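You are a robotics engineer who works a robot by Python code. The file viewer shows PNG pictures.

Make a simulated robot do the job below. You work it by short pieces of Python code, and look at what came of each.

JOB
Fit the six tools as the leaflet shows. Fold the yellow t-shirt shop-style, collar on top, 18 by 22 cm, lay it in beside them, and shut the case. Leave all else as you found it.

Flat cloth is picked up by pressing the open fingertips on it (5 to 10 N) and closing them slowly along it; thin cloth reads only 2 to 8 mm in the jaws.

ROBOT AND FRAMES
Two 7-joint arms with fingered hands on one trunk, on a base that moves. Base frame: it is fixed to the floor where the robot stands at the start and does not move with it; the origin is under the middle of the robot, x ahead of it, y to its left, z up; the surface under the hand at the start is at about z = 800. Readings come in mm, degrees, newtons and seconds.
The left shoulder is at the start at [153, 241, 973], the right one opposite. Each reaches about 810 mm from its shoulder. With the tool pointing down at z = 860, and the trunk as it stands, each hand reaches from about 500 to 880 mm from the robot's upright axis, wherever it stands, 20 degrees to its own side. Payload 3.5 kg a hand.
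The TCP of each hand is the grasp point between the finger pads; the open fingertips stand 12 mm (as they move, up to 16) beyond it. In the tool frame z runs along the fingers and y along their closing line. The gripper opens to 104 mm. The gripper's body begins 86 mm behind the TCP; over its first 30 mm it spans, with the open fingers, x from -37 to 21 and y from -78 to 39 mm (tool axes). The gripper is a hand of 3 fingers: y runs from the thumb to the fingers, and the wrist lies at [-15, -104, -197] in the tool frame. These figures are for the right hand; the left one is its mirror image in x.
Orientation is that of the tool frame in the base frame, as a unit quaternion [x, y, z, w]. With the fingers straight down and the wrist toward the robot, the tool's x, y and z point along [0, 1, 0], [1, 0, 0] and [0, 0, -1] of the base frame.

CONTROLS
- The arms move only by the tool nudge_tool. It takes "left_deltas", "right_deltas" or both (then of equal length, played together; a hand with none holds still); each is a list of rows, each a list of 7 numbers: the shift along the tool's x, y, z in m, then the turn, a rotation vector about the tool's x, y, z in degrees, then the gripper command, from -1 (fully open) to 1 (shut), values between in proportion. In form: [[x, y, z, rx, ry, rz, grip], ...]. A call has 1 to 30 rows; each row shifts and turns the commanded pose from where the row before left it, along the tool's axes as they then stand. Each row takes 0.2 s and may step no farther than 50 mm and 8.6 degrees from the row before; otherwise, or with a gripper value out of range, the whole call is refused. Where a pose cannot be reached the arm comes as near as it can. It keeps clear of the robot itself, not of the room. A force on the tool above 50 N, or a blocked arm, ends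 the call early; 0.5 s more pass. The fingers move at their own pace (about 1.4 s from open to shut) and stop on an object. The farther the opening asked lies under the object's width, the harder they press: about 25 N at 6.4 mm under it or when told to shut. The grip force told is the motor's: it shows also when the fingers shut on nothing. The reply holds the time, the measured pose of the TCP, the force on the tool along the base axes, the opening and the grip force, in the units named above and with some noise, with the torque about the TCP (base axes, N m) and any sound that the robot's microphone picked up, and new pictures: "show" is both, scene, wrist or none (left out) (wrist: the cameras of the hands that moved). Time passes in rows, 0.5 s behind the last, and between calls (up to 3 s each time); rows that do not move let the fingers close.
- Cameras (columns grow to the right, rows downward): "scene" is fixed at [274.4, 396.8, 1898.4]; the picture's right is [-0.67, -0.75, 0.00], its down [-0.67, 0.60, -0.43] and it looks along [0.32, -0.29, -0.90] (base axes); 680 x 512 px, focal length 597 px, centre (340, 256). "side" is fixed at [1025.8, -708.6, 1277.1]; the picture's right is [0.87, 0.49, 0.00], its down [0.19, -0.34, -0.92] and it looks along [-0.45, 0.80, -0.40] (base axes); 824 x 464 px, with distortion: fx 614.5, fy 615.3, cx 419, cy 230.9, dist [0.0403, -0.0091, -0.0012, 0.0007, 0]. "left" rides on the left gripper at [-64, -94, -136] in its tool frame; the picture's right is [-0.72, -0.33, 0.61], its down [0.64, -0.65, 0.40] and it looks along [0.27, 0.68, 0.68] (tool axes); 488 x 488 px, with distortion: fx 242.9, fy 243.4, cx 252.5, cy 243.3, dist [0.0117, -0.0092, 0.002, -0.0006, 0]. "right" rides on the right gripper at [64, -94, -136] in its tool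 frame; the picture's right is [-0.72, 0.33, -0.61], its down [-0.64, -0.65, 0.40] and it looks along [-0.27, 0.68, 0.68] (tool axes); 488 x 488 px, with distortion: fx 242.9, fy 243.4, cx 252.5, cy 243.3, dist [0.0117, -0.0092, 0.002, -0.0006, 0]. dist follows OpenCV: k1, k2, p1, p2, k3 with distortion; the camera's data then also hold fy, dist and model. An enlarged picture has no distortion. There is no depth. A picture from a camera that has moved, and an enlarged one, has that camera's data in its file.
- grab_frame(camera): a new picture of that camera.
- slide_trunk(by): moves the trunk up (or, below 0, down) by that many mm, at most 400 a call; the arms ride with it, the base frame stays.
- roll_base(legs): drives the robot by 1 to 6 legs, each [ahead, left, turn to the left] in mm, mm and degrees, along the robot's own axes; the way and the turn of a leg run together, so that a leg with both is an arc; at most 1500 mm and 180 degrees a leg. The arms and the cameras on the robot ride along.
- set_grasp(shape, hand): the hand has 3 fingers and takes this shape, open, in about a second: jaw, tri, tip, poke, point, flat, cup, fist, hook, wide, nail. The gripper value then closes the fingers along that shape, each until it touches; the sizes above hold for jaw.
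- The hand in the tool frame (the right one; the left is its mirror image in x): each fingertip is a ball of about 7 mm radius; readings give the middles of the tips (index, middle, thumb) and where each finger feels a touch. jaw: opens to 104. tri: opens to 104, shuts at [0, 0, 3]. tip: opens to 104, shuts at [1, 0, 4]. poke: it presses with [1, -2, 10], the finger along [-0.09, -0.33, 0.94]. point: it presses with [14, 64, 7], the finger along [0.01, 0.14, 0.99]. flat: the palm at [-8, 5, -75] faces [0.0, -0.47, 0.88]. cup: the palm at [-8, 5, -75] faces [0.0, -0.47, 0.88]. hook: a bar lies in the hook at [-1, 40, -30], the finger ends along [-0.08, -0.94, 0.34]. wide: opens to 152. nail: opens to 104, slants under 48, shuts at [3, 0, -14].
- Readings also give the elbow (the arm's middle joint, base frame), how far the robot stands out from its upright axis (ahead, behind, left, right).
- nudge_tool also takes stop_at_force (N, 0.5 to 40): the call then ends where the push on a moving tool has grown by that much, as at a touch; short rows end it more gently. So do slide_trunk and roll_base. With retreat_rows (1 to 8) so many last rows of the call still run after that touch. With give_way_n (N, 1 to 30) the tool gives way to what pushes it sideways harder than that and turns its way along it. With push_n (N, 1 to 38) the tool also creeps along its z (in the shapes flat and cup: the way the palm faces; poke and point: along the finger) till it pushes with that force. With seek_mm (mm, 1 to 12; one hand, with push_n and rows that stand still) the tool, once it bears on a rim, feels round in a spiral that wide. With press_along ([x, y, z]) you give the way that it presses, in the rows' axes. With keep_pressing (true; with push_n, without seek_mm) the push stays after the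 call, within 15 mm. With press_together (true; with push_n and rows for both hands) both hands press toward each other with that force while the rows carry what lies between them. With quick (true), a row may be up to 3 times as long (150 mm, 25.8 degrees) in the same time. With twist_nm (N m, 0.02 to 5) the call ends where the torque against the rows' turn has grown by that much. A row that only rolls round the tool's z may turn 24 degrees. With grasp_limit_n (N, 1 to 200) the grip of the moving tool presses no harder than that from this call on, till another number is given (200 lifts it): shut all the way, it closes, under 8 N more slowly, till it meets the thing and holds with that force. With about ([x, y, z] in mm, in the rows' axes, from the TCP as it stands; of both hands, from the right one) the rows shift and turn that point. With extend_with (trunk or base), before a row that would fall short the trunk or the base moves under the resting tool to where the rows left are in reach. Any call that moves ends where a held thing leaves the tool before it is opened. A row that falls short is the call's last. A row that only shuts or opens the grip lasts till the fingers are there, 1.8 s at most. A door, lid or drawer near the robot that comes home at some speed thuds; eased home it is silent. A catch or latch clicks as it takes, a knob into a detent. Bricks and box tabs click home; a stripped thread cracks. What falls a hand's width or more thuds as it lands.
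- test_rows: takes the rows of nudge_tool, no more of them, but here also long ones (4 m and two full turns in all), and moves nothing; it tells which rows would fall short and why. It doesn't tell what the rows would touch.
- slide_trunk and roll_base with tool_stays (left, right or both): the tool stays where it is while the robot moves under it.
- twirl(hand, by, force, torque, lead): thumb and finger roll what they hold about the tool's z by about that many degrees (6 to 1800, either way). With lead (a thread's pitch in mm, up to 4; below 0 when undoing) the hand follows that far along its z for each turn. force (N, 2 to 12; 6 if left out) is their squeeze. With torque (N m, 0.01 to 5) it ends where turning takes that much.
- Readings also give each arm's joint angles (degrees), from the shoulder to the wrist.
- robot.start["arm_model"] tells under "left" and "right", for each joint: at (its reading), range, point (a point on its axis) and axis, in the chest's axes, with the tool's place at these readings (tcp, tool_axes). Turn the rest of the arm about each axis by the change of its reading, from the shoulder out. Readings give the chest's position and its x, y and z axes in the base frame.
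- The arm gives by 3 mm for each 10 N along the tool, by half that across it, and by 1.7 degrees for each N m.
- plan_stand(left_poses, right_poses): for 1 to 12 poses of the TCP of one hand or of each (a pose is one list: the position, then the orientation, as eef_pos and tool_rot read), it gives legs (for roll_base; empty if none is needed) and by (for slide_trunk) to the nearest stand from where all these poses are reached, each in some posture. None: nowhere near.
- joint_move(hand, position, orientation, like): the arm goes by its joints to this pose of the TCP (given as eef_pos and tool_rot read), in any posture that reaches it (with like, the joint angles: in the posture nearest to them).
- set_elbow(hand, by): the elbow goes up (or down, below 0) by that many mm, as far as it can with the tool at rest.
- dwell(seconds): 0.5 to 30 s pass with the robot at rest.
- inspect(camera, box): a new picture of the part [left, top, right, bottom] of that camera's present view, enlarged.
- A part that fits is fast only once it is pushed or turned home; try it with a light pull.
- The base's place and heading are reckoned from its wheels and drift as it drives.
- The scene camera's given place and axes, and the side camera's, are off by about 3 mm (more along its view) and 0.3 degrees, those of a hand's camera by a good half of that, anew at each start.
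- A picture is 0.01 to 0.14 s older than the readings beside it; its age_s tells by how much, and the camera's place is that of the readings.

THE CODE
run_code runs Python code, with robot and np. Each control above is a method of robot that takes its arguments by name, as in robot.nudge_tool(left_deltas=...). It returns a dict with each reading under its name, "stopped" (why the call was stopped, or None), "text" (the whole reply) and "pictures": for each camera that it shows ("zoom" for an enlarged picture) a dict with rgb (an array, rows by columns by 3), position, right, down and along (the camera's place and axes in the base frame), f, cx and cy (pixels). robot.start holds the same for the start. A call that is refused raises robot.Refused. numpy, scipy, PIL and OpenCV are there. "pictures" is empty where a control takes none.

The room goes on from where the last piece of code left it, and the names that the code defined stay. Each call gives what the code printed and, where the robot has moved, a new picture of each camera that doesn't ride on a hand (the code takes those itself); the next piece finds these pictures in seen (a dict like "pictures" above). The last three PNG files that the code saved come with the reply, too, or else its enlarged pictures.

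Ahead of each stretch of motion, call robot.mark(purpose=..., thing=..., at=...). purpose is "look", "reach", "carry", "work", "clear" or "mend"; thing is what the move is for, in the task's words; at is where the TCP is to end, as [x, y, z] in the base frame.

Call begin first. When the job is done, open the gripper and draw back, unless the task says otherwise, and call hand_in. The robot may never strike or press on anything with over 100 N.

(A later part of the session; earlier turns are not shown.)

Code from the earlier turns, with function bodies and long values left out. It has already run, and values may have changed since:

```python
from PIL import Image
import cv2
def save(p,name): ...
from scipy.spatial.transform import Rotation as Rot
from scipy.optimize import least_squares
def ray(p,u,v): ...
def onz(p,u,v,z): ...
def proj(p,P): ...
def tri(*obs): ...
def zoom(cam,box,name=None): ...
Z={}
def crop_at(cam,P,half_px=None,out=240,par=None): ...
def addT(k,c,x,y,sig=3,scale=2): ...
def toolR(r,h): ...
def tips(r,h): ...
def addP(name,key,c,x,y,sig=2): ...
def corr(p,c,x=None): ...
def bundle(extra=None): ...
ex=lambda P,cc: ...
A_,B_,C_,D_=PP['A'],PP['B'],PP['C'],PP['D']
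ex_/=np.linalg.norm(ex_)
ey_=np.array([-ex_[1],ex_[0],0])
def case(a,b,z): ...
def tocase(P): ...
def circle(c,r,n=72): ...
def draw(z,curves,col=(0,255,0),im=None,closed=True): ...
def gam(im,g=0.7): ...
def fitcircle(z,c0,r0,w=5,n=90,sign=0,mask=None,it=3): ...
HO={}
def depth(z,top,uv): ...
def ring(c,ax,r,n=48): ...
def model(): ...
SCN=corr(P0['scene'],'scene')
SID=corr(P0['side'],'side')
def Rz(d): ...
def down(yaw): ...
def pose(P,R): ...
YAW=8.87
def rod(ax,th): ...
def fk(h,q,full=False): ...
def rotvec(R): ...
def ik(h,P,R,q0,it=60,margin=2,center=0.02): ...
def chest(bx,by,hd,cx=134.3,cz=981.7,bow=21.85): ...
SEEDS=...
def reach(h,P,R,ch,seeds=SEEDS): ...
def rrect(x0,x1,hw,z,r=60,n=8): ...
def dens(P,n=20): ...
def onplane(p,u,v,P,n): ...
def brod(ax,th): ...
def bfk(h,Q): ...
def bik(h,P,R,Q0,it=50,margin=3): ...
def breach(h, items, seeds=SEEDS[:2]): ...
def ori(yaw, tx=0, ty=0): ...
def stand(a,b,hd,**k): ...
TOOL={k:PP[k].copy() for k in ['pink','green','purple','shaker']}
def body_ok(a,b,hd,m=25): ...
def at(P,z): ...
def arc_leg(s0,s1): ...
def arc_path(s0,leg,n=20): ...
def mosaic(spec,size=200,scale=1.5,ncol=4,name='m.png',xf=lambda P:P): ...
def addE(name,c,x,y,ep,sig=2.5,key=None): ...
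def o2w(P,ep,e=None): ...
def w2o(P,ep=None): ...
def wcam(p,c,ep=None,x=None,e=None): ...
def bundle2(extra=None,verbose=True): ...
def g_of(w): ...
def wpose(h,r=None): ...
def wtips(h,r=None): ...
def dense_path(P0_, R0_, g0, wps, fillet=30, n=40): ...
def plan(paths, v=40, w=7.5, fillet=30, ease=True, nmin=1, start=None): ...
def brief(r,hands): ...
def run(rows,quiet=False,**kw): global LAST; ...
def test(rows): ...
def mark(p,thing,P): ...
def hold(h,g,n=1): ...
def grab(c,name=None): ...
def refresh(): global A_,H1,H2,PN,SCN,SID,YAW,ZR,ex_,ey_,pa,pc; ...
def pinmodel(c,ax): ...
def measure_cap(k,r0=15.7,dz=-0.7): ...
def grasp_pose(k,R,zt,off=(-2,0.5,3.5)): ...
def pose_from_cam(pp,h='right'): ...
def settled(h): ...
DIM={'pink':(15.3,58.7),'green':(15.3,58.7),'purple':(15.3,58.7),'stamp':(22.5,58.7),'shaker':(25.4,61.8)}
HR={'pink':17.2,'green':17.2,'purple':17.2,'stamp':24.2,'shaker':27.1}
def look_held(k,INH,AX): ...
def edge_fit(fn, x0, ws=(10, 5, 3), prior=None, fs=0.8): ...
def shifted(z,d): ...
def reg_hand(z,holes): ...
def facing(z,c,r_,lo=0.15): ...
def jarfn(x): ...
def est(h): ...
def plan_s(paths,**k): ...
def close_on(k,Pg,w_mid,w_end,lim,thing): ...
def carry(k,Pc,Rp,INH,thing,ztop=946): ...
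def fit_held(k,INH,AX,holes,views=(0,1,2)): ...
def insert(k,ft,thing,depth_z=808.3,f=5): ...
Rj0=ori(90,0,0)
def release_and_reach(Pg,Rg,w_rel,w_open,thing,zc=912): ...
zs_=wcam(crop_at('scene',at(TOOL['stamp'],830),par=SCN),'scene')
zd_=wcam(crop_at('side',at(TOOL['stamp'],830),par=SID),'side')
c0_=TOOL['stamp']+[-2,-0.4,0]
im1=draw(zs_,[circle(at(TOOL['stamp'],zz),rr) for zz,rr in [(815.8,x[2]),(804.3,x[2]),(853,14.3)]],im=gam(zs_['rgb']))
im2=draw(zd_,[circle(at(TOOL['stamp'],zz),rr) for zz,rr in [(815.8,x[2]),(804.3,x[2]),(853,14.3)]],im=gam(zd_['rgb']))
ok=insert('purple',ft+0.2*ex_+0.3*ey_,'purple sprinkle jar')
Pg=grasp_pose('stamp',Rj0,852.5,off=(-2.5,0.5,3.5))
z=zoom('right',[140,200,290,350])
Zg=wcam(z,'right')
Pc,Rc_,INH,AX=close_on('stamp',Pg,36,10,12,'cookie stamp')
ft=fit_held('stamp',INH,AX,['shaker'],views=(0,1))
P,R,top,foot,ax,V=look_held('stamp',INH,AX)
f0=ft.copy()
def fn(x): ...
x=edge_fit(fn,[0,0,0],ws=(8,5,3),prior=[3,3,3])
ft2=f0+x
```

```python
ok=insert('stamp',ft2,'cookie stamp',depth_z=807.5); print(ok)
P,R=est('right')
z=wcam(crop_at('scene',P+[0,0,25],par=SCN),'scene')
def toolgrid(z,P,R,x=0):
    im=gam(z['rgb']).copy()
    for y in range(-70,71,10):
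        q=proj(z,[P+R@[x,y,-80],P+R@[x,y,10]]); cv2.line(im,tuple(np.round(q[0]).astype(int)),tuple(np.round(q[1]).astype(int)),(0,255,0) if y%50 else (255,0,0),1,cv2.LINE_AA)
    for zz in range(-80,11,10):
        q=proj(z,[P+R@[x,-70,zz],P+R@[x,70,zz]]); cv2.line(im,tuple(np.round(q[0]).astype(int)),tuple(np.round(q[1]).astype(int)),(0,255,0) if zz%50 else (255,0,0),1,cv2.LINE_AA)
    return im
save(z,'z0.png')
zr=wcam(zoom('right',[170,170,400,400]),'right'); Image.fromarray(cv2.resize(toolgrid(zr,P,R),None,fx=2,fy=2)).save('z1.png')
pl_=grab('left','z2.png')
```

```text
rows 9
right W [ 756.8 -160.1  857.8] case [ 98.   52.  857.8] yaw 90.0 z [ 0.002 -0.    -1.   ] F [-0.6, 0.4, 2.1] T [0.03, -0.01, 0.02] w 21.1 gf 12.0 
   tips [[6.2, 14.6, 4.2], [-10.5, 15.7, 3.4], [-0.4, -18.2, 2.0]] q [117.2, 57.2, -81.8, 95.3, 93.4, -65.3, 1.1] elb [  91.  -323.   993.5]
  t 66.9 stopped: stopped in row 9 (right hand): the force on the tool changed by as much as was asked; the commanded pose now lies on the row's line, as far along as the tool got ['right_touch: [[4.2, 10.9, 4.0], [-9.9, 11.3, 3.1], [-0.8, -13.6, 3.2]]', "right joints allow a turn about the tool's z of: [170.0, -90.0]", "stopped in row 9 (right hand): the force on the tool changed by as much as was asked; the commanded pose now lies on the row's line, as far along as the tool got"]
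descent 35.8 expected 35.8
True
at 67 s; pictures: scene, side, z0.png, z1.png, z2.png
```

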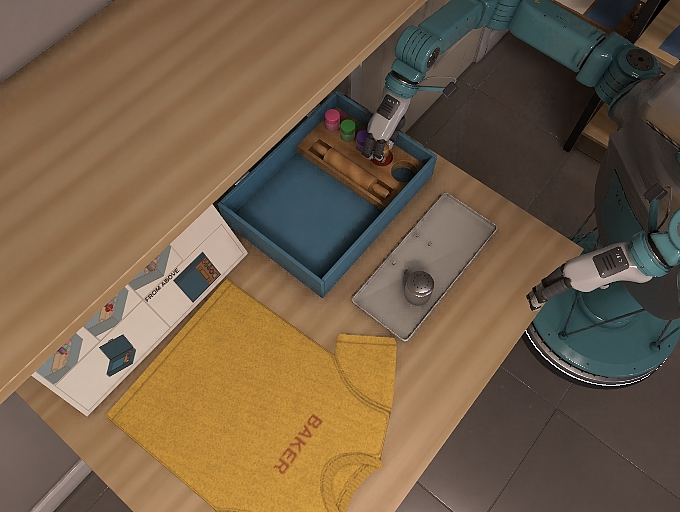

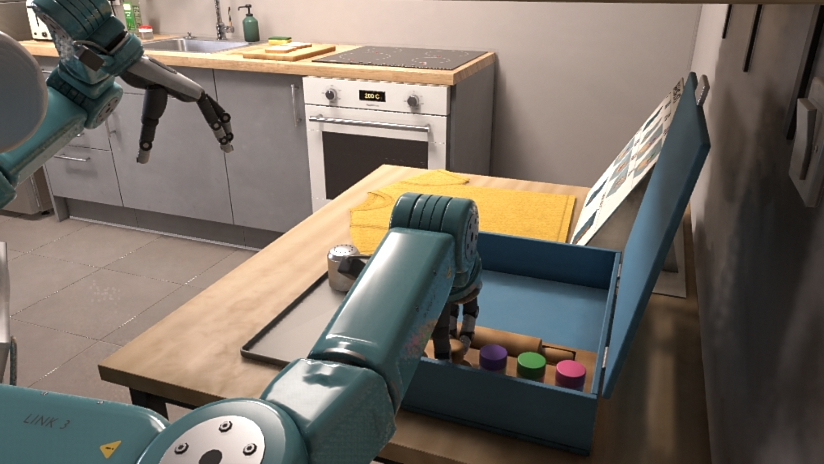

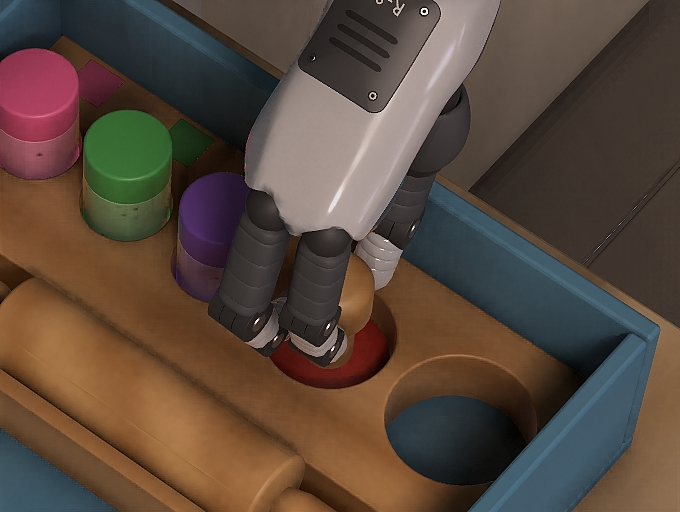

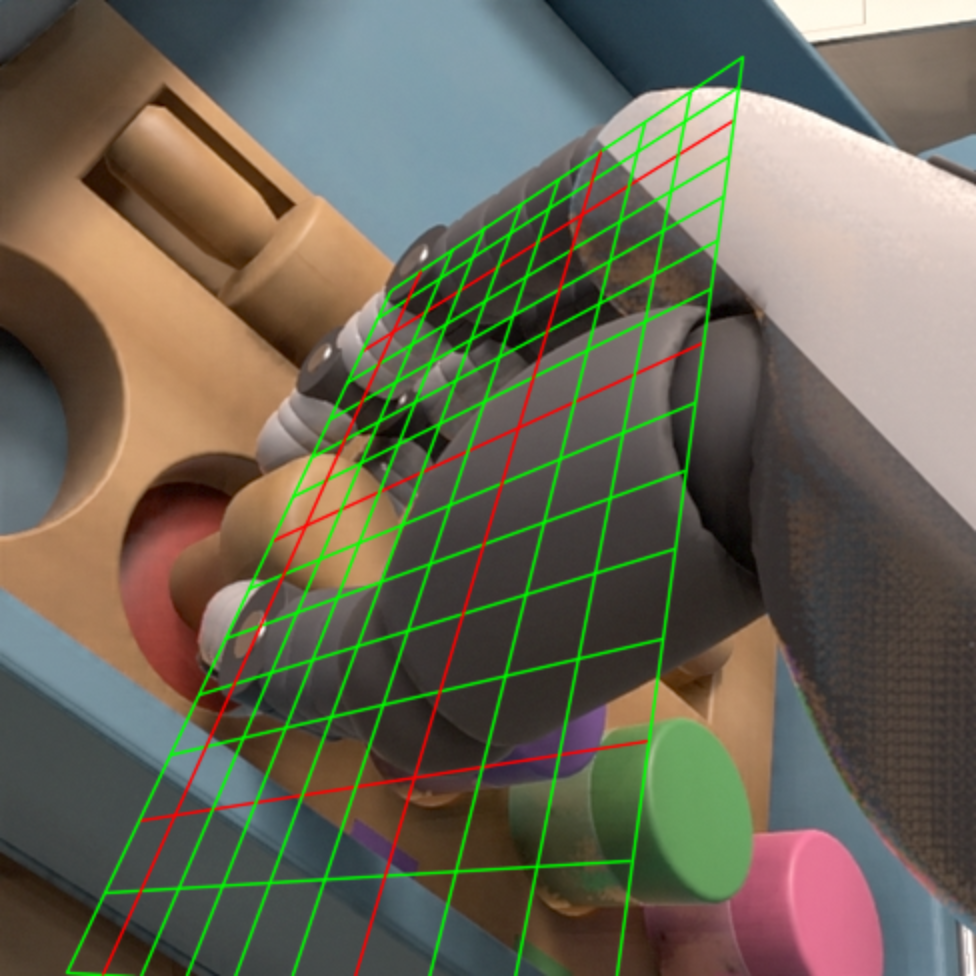

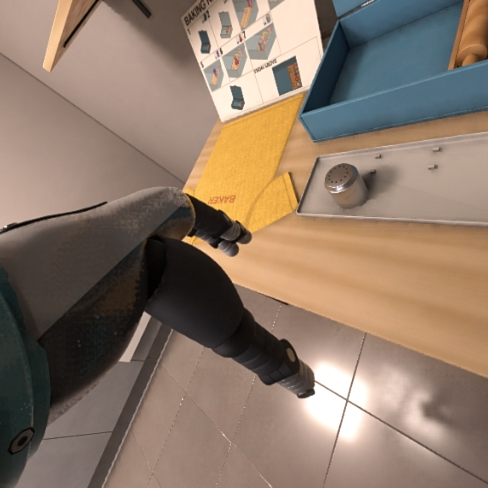

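```python
for n,a,b in [('thumb IP',(252,634),(414,227)),('index DIP',(321,360),(337,347)),('index PIP',(417,258),(329,325))]:
    X,e=tri((zr,a[0]/2,a[1]/2),(z,*b)); print(n,(R.T@(X-P)).round(1),e)
zs_=wcam(crop_at('scene',at(TOOL['shaker'],850),par=SCN),'scene')
g_=cv2.cvtColor(zs_['rgb'],cv2.COLOR_RGB2GRAY); save(zs_,'z0.png')
u,v=proj(zs_,TOOL['shaker']+[-2,0,0])[0]
bh=cv2.morphologyEx(g_,cv2.MORPH_BLACKHAT,np.ones((13,13),np.uint8)); n,lab,stt,cen=cv2.connectedComponentsWithStats((bh>22).astype(np.uint8))
Hs=np.array([onz(zs_,*c,TOOL['shaker'][2]) for c,s in zip(cen[1:],stt[1:]) if 30<np.hypot(c[0]-u,c[1]-v)<58 and 12<s[4]<80])
print(len(Hs)); sol=least_squares(lambda x:np.linalg.norm(Hs[:,:2]-x[:2],axis=1)-x[2],[*TOOL['shaker'][:2],14],loss='cauchy',f_scale=.3); print(sol.x,sol.x[:2]-TOOL['shaker'][:2])
TOOL['shaker'][:2]=sol.x[:2]
```

```text
thumb IP [  8.3 -31.  -17.8] [0.3, 0.3]
index DIP [ 15.1  21.5 -10.6] [0.2, 0.2]
index PIP [ 17.   30.6 -34.6] [0.4, 0.4]
12
[493.84279903  -6.30848862  14.01017037] [-2.07946754  0.15819541]
at 67 s; pictures: z0.png
```

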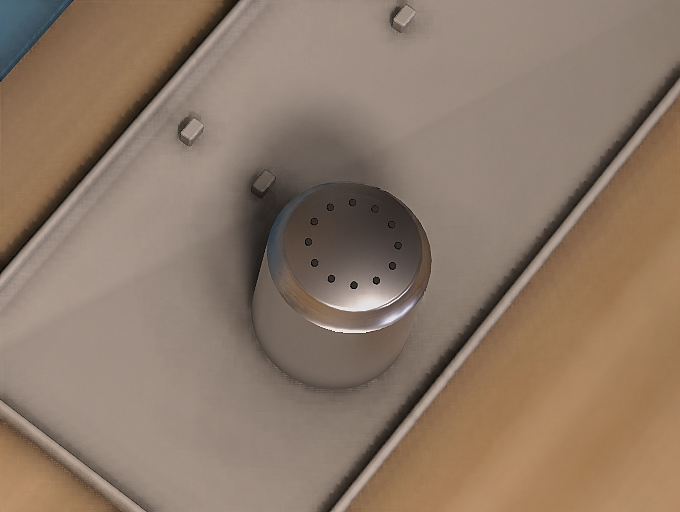

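```python
Rs=ori(51)
Pg=grasp_pose('shaker',Rs,851,off=(-2.0,0.0,3.5))
release_and_reach(Pg,Rs,38,74,'sugar shaker',zc=915)
z=zoom('right',[130,190,300,360]); Zg=wcam(z,'right'); 
Image.fromarray(draw(Zg,[circle(at(TOOL['shaker'],zz),rr) for zz,rr in [(856,25.5),(804.3,25.3),(865.9,14)]])).save('z0.png')
```

```text
test 12 rows: every row is in reach
right fingertips at the last pose, as now bent (base frame): [[495.0, 22.0, 849.0], [511.0, 14.0, 849.0], [474.0, -25.0, 850.0]]
rows 12
right W [493.8  -4.8 853.5] case [-138.   245.9  853.5] yaw 50.8 z [ 0.002 -0.005 -1.   ] F [0.6, 0.3, 0.2] T [0.04, 0.01, 0.0] w 74.7 gf 0.1 
   tips [[6.3, 44.4, 3.5], [-11.1, 44.3, 4.3], [0.4, -44.5, 3.8]] q [125.1, 1.8, -93.0, 76.8, 67.4, -82.5, 78.6] elb [ -47.3  -84.6 1042.6]
  t 70.8 stopped: None ["right joints allow a turn about the tool's z of: [50.0, -100.0]"]
err [ 2.   0.6 -1.3]
at 71 s; pictures: scene, side, z0.png
```

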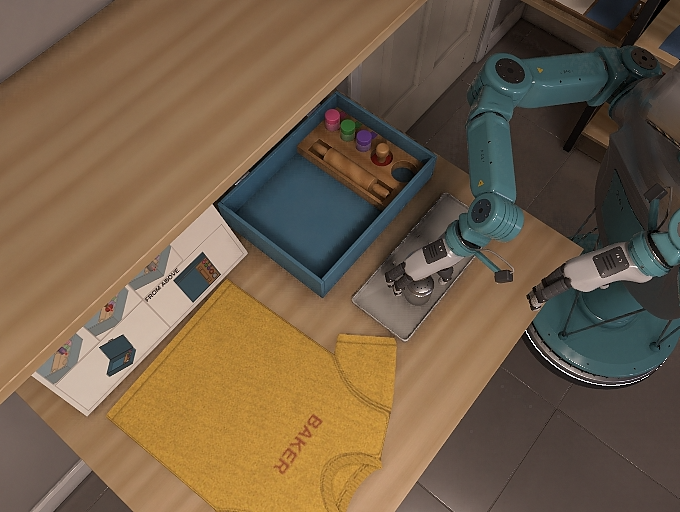

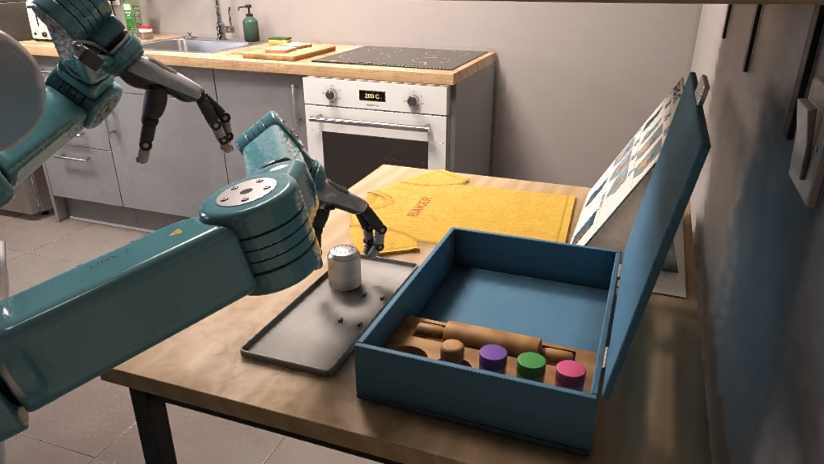

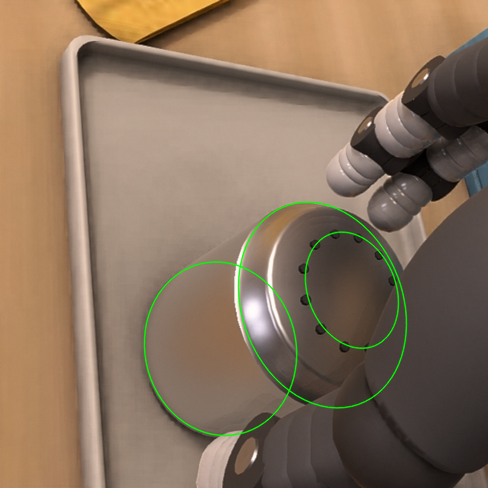

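```python
Pc,Rc_,INH,AX=close_on('shaker',Pg,60,36,14,'sugar shaker'); print(INH.round(1))
carry('shaker',Pc,Rs,INH,'sugar shaker')
P,R,top,foot,ax,V=look_held('shaker',INH,AX)
```

```text
rows 3
right W [491.   -4.6 853.9] case [-140.7  246.5  853.9] yaw 50.8 z [ 0.004 -0.006 -1.   ] F [0.5, 0.2, 0.1] T [0.0, -0.02, -0.01] w 42.4 gf 13.7 
   tips [[5.5, 26.0, 4.5], [-10.2, 26.8, 3.7], [0.2, -32.4, 2.1]] q [125.1, 1.6, -93.0, 77.0, 67.3, -82.7, 78.9] elb [ -50.6  -80.8 1042.2]
  t 72.5 stopped: None ['left_mean force: [0.23, 0.04, 0.14]', 'right_mean force: [-0.16, 0.12, -0.13]', 'right_touch: [[5.2, 21.9, 4.5], [-9.9, 23.1, 4.5], [0.2, -27.7, 3.0]]', "right joints allow a turn about the tool's z of: [50.0, -100.0]"]
[ -3.2  -0.4 -12.7]
test 12 rows: every row is in reach
right fingertips at the last pose, as now bent (base frame): [[703.0, -140.0, 886.0], [718.0, -149.0, 886.0], [678.0, -195.0, 887.0]]
rows 12
right W [ 700.7 -168.3  889.9] case [ 41.4  52.5 889.9] yaw 50.8 z [ 0.002  0.005 -1.   ] F [-0.8, 0.2, -0.1] T [-0.01, 0.01, 0.01] w 42.5 gf 14.1 
   tips [[5.5, 26.0, 4.5], [-12.8, 26.8, 3.6], [0.2, -32.4, 2.1]] q [128.5, 50.7, -88.0, 113.4, 71.8, -83.2, 65.1] elb [  84.6 -296.4 1034.2]
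  t 75.4 stopped: None ['right_touch: [[5.0, 23.3, 4.6], [-10.2, 22.5, 4.0], [0.2, -27.8, 2.5]]', "right joints allow a turn about the tool's z of: [140.0, -140.0]"]
foot [ 41.8  49.9 840.3] hole [ 43.1  50.7 833.3] axis [-0.001 -0.009  1.   ]
at 75 s; pictures: scene, side, z0.png, z1.png, z2.png
```

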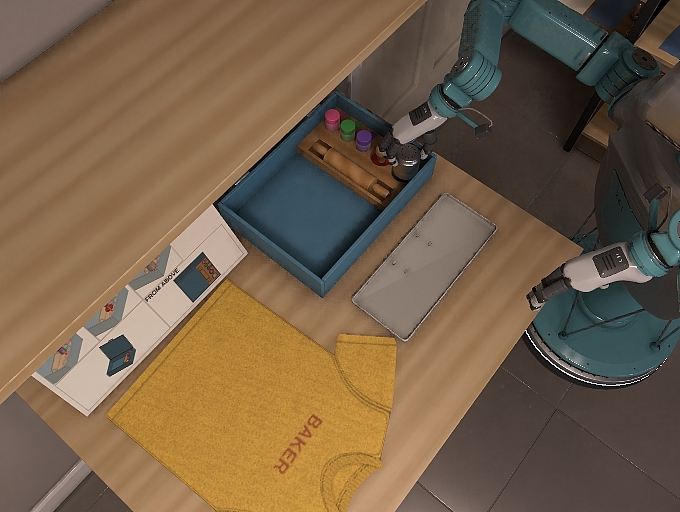

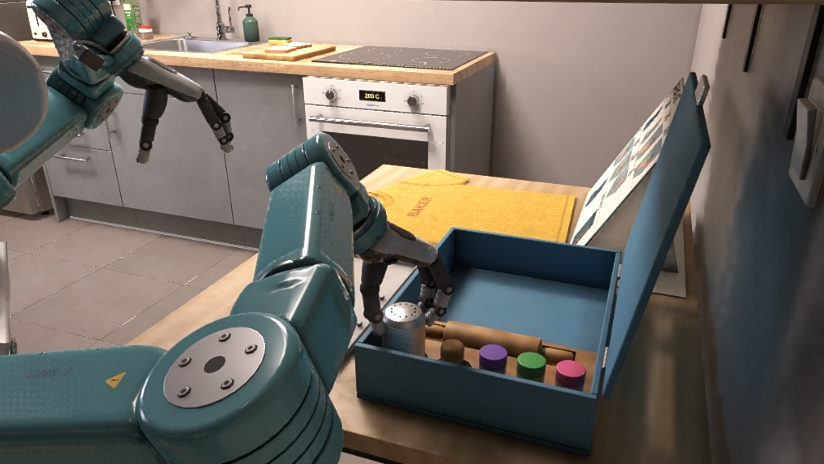

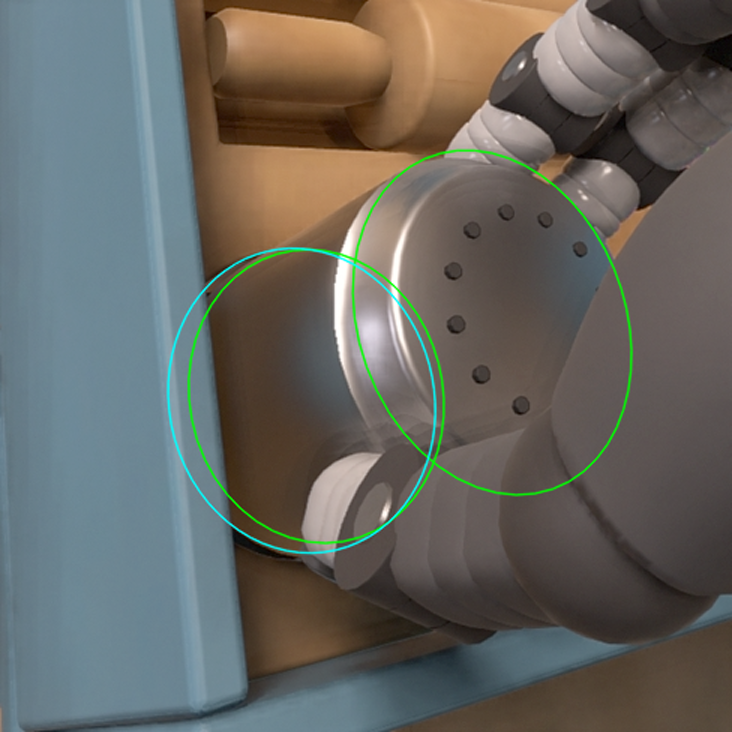

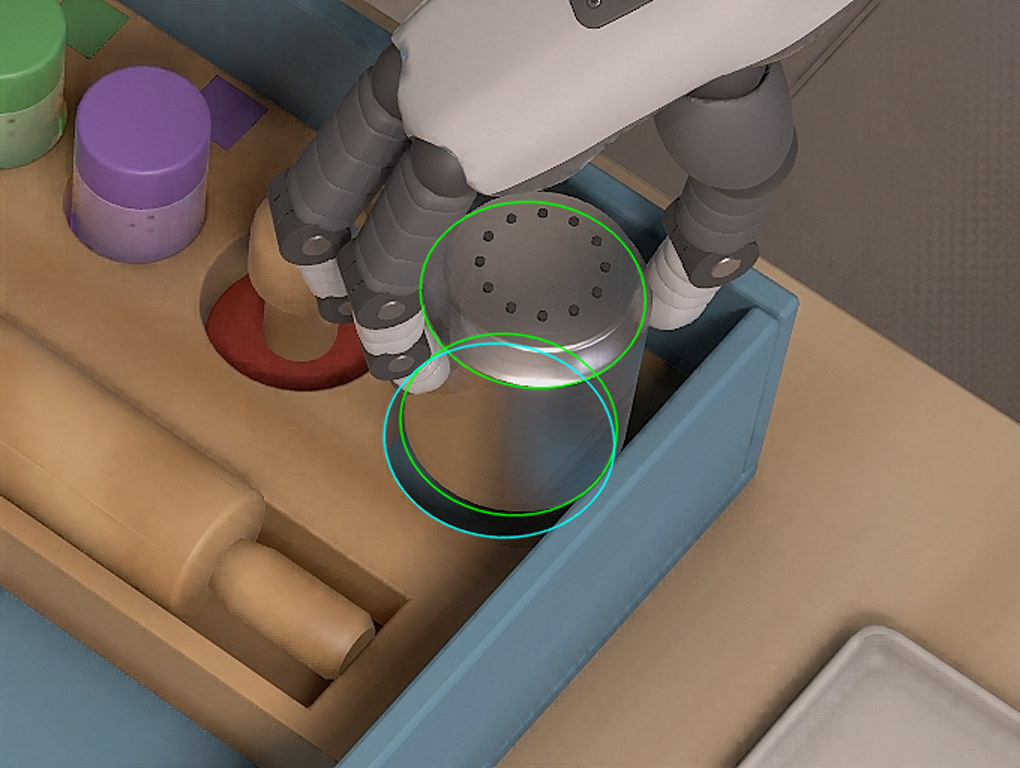

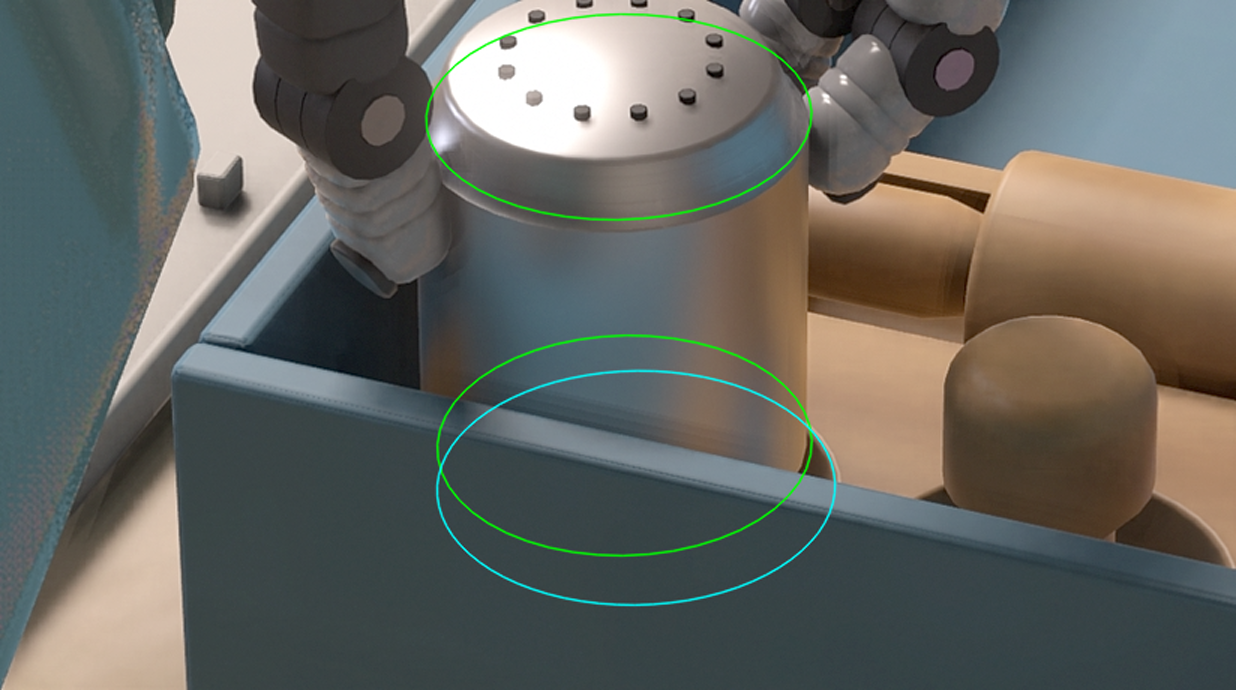

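```python
tp,e=tri((V[1],542.5/1.5,264.5/1.5),(V[2],611/1.5,54/1.5)); print('top',tocase(tp),e)
f0=at(foot,tp[2]-61.7)
x=edge_fit(lambda x:[(V[1],circle(f0+[x[0],x[1],0.3],25.3),facing(V[1],f0,1,-0.1))],[0,-1],ws=(7,4,3)); ft=f0+[x[0],x[1],0]; print('foot',tocase(ft))
ftm=at(0.7*ft+0.3*tp,ft[2])
P,R=est('right'); Pt=P+(HO['shaker']-ftm)*[1,1,0]; D=ft[2]-812.5
mark('carry','sugar shaker',Pt-[0,0,D])
r=run(plan_s({'right':[(Pt-[0,0,3.5],None,None),(Pt-[0,0,D],None,None)]},v=5,ease=False,fillet=1),stop_at_force=3)
print('descent',P[2]-est('right')[0][2],D)
z=crop_at('side',at(HO['shaker'],865),par=SID); save(z,'z0.png'); z=crop_at('scene',at(HO['shaker'],865),par=SCN); save(z,'z1.png')
```

```text
top [ 41.4  47.9 902.1] [0.1, 0.1]
foot [ 41.4  48.6 840.4]
rows 6
right W [ 700.1 -165.4  861.7] case [ 41.1  55.5 861.7] yaw 50.8 z [ 0.002  0.005 -1.   ] F [-0.1, 0.1, -0.8] T [0.02, 0.0, -0.02] w 42.5 gf 13.7 
   tips [[5.2, 25.4, 4.1], [-9.9, 27.0, 3.6], [-0.7, -33.7, 3.6]] q [125.2, 51.2, -89.3, 114.7, 68.2, -80.9, 66.5] elb [  86.9 -298.4 1018.9]
  t 77.0 stopped: None ['right_touch: [[4.7, 23.0, 4.9], [-9.2, 22.5, 3.3], [0.0, -28.2, 2.8]]', "right joints allow a turn about the tool's z of: [140.0, -150.0]"]
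descent 27.950346388015646 27.899999999999977
at 77 s; pictures: scene, side, z0.png, z1.png
```

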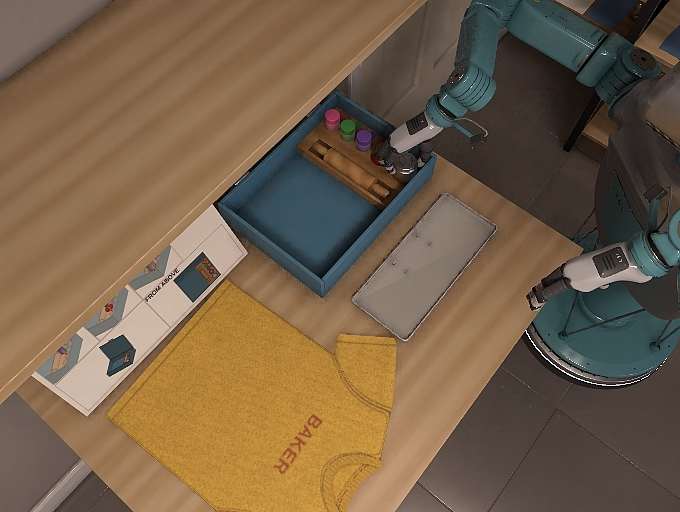

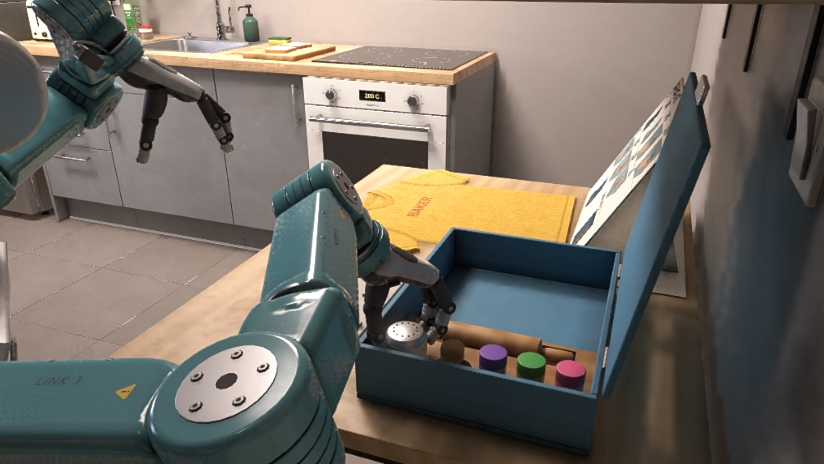

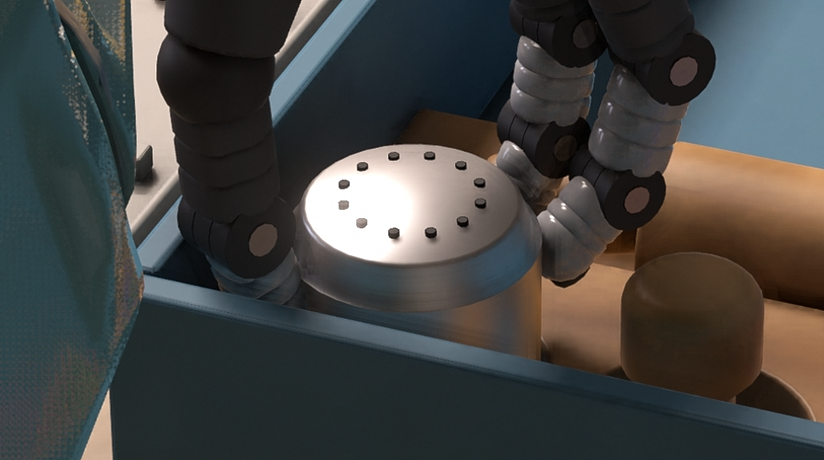

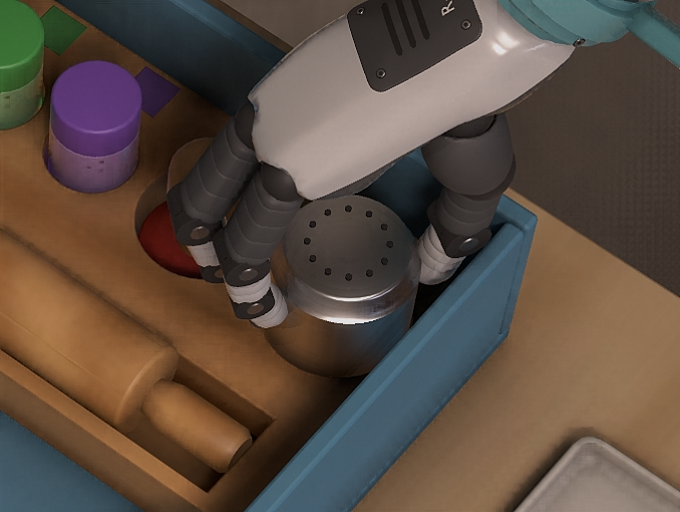

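```python
P,R=est('right')
mark('clear','sugar shaker',at(P,950))
run(hold('right',g_of(56),2),quiet=True)
r=run(plan_s({'right':[(at(P,950),None,None)]},v=35))
z=wcam(zoom('side',[365,300,615,440]),'side'); zs_=wcam(zoom('scene',[285,100,445,220]),'scene')
for i,q in enumerate([z,zs_]):
    cs=[circle(at(HO[k],866.3),15.7) for k in ['pink','green','purple']]+[circle(at(HO['shaker'],869),14),circle(at(HO['stamp'],856),14.3)]
    Image.fromarray(draw(q,cs,im=gam(q['rgb']))).save(f'z{i}.png')
Z['sc_shirt2']=zoom('scene',[95,272,415,512]); Z['side_shirt']=zoom('side',[340,140,590,280]); 
Z['l_shirt']=zoom('left',[170,80,330,260],'z2.png')
```

```text
rows 4
right W [ 701.  -165.4  951.9] case [ 42.   55.4 951.9] yaw 50.8 z [ 0.002  0.005 -1.   ] F [0.2, 0.1, -0.3] T [0.01, 0.0, -0.02] w 56.3 gf 0.0 
   tips [[6.1, 35.5, 3.7], [-11.3, 34.6, 3.7], [-0.2, -35.5, 2.4]] q [133.0, 47.7, -83.8, 106.8, 77.6, -88.4, 60.0] elb [  77.5 -285.6 1059.1]
  t 79.7 stopped: None ["right joints allow a turn about the tool's z of: [120.0, -130.0]"]
at 80 s; pictures: scene, side, z0.png, z1.png, z2.png
```

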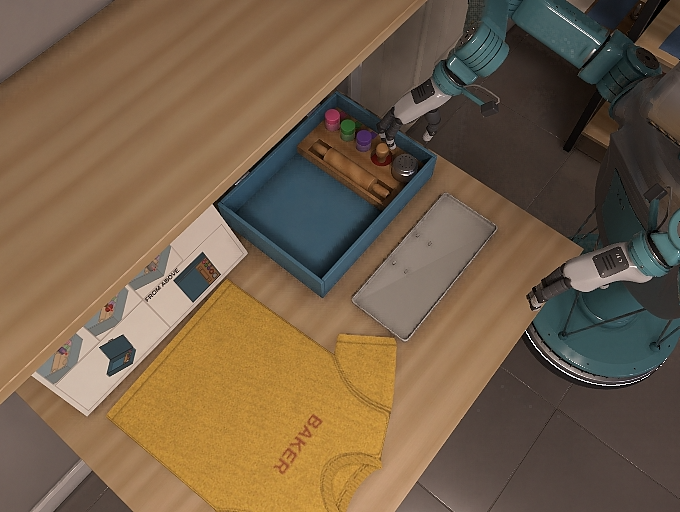

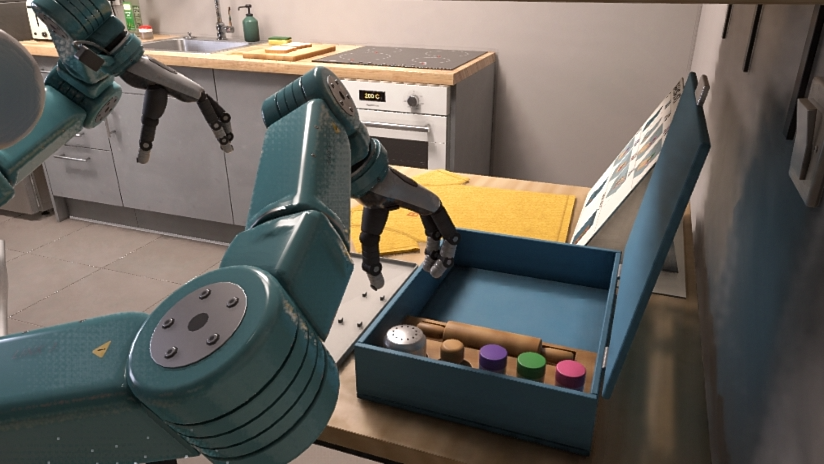

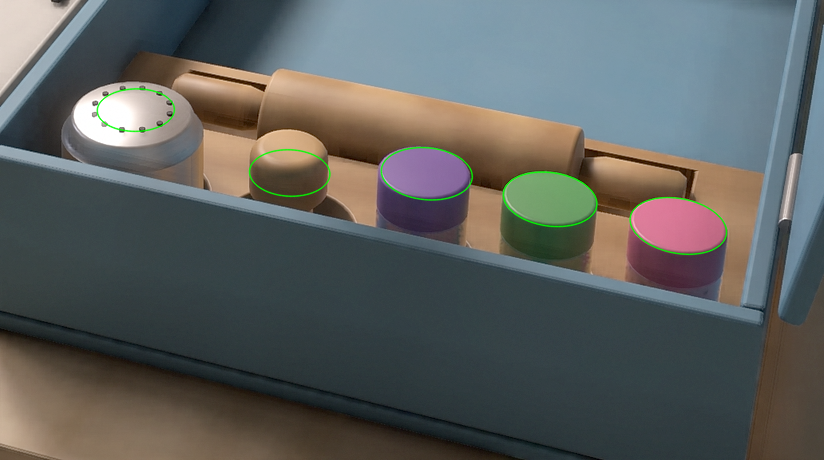

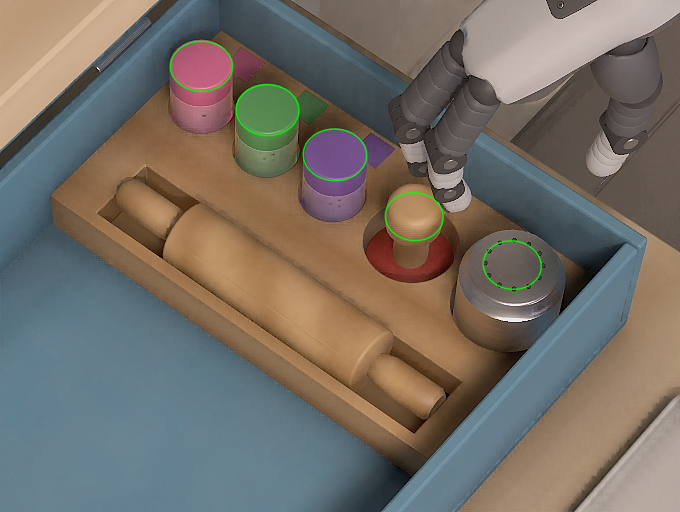

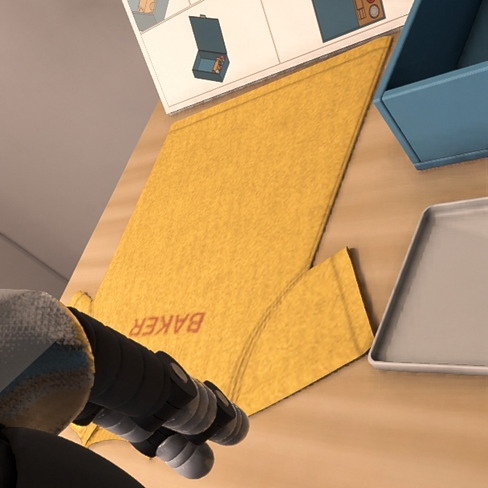

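```python
def topdown(z,zz=804,a=(-360,220),b=(330,900),s=1.6,grid=True,g=0.85):
    aa=np.arange(a[1],a[0],-1/s); bb=np.arange(b[1],b[0],-1/s); Bm,Am=np.meshgrid(bb,aa)
    Pw=np.array([A_[0],A_[1],0])+Am[...,None]*ex_+Bm[...,None]*ey_+[0,0,zz]
    q=proj(z,Pw.reshape(-1,3)).reshape(*Am.shape,2).astype(np.float32)
    fr=((Pw-z['position'])@z['along'])>20; q[~fr]=-10
    im=gam(cv2.remap(z['rgb'],q[...,0],q[...,1],cv2.INTER_CUBIC),g).copy()
    if grid: im=addgrid(im,a,b,s)
    return im
def addgrid(im,a,b,s):
    ov=im.copy()
    for x in range(int(np.ceil(a[0]/50))*50,a[1],50):
        y=int(round((a[1]-x)*s)); cv2.line(ov,(0,y),(im.shape[1],y),(0,0,255),1)
    for x in range(int(np.ceil(b[0]/50))*50,b[1],50):
        u=int(round((b[1]-x)*s)); cv2.line(ov,(u,0),(u,im.shape[0]),(0,0,255),1)
    im=cv2.addWeighted(ov,0.3,im,0.7,0)
    for x in range(int(np.ceil(a[0]/50))*50,a[1],50): cv2.putText(im,str(x),(2,int((a[1]-x)*s)-2),0,0.42,(255,255,255),1,cv2.LINE_AA)
    for x in range(int(np.ceil(b[0]/50))*50,b[1],50): cv2.putText(im,str(x),(int((b[1]-x)*s)+2,12),0,0.42,(255,255,255),1,cv2.LINE_AA)
    return im
Image.fromarray(topdown(wcam(Z['sc_shirt2'],'scene'))).save('z0.png')
Image.fromarray(topdown(wcam(Z['side_collar'],'side'))).save('z1.png')
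Image.fromarray(topdown(wcam(Z['side_shirt'],'side'))).save('z2.png')
```

```text
at 80 s; pictures: z0.png, z1.png, z2.png
```

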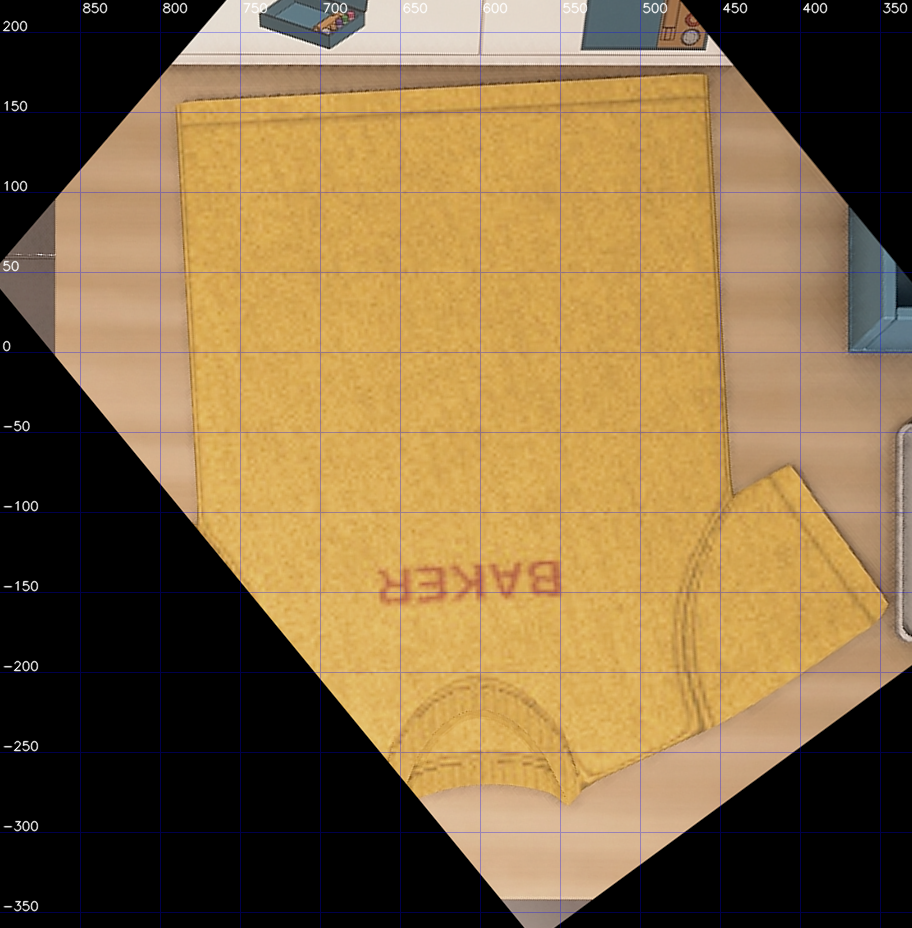

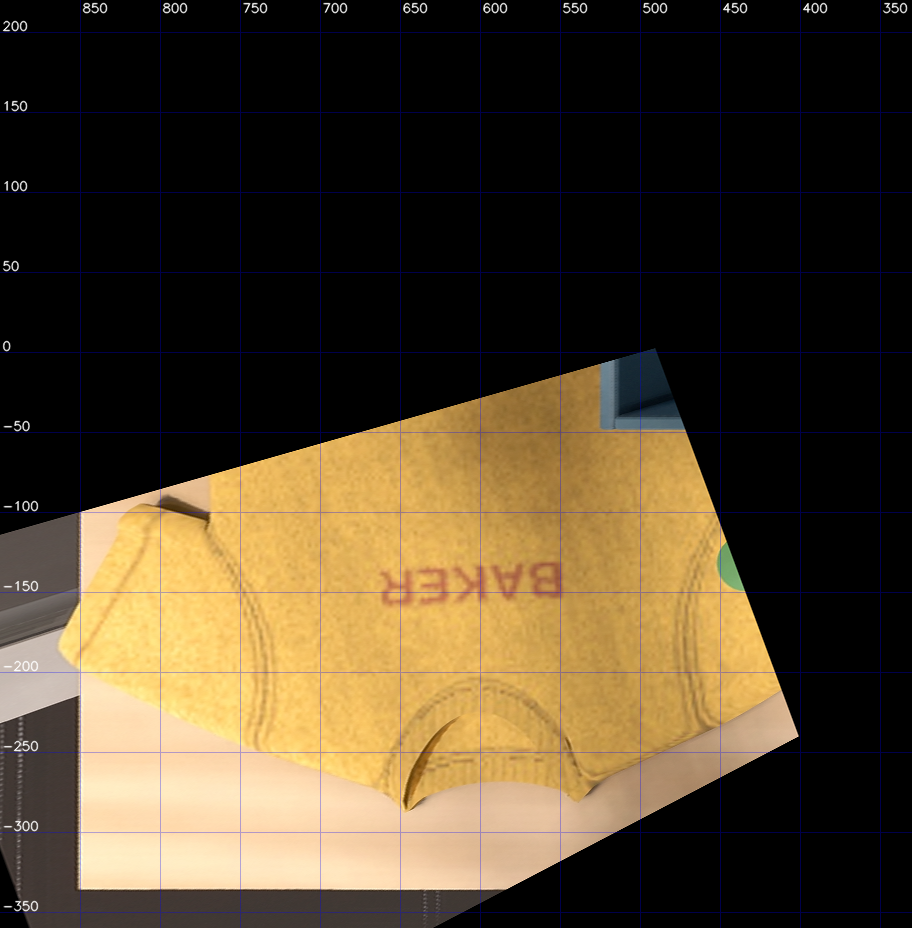

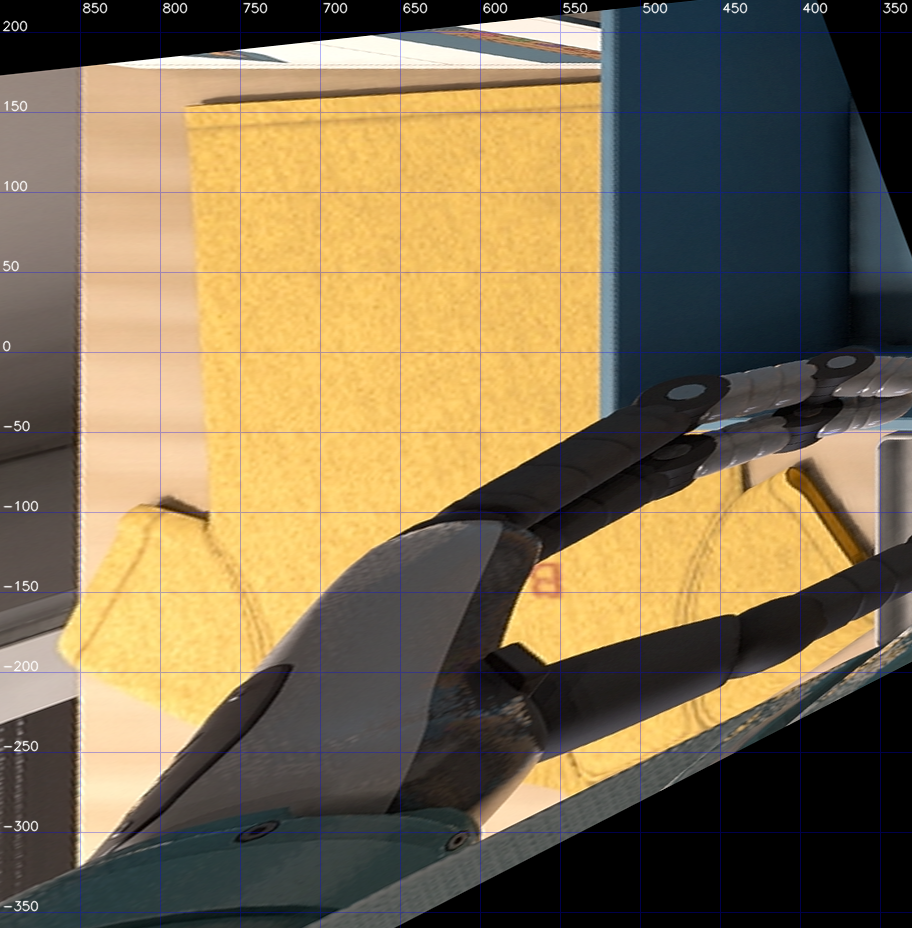

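```python
def orih(h,yaw,tx=0,lean=0):
    # yaw relative to the table; tx leans the fingers toward tool +y; lean turns about the closing line so that the fingers point more toward +a
    R=ori(yaw,tx,0)
    if lean:
        s=np.sign(np.cross(R[:,1],R[:,2])@ex_) or 1
        R=R@Rot.from_euler('y',s*lean,degrees=True).as_matrix()
    return R
print(orih('right',90,0,20)[:,2],orih('left',-90,0,20)[:,2])
ch=chest(0,0,YAW)
xs=list(range(300,1001,50)); print('x',xs)
for name,R in [('yaw0',ori(0)),('yaw0 tx20',ori(0,20)),('yaw0 tx-15',ori(0,-15)),('yaw45',ori(45)),('yaw90',ori(90)),('yaw90 lean15',orih('right',90,0,15)),('yaw90 lean-15',orih('right',90,0,-15))]:
    print(name)
    for y in [200,100,0,-100,-200,-300,-400]:
        Q,E,PS=breach('right',[(Rz(YAW)@[x,y,812],R,ch) for x in xs],SEEDS[:1]); print('  %5d'%y,' '.join('#' if e<1 else '.' for e in E))
```

```text
[ 0.33796207  0.05253014 -0.93969262] [ 0.33796207  0.05253014 -0.93969262]
x [300, 350, 400, 450, 500, 550, 600, 650, 700, 750, 800, 850, 900, 950, 1000]
yaw0
    200 . . . . . . . . . . . . . . .
    100 . # # # # # # # # . . . . . .
      0 . . # # # # # # # # . . . . .
   -100 . . . . # # # # # # # . . . .
   -200 . . . . . # # # # # # . . . .
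   -300 . . . . # # # # # # # . . . .
   -400 . . . # # # # # # # # . . . .
yaw0 tx20
    200 . . . . . . . . . . . . . . .
    100 . . . # # # # # # # . . . . .
      0 . . . # # # # # # # # # . . .
   -100 . . . . . # # # # # # # . . .
   -200 . . . . . . # # # # # # # . .
   -300 . . . . . . # # # # # # . . .
   -400 . . . . # # # # # # # # . . .
yaw0 tx-15
    200 . . . . . . . . . . . . . . .
    100 # # # # # # # # . . . . . . .
      0 # # # # # # # # # . . . . . .
   -100 . . . # # # # # # # . . . . .
   -200 . . . # # # # # # # . . . . .
   -300 . . . # # # # # # # . . . . .
   -400 . . # # # # # # # # . . . . .
yaw45
    200 . # # # # # # # . . . . . . .
    100 # # # # # # # # # . . . . . .
      0 . . . # # # # # # # . . . . .
   -100 . . . . # # # # # # . . . . .
   -200 . . . . # # # # # # . . . . .
   -300 . . . # # # # # # # . . . . .
   -400 # # # # # # # # # . . . . . .
yaw90
    200 # # # # # # # . . . . . . . .
    100 # # # # # # # # . . . . . . .
      0 . # # # # # # # # . . . . . .
   -100 . . # # # # # # # . . . . . .
   -200 . . # # # # # # # . . . . . .
   -300 . # # # # # # # . . . . . . .
   -400 # # # # # # # # . . . . . . .
yaw90 lean15
    200 # # # # # # # # . . . . . . .
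    100 # # # # # # # # # . . . . . .
      0 . . # # # # # # # # . . . . .
   -100 . . . # # # # # # # . . . . .
   -200 . . . # # # # # # # . . . . .
   -300 . . # # # # # # # . . . . . .
   -400 # # # # # # # # # . . . . . .
yaw90 lean-15
    200 # # # # # # . . . . . . . . .
    100 # # # # # # # . . . . . . . .
      0 # # # # # # # # . . . . . . .
   -100 . # # # # # # # . . . . . . .
   -200 . # # # # # # # . . . . . . .
   -300 # # # # # # # . . . . . . . .
   -400 # # # # # # # . . . . . . . .
at 80 s; pictures: none, as the robot has not moved
```

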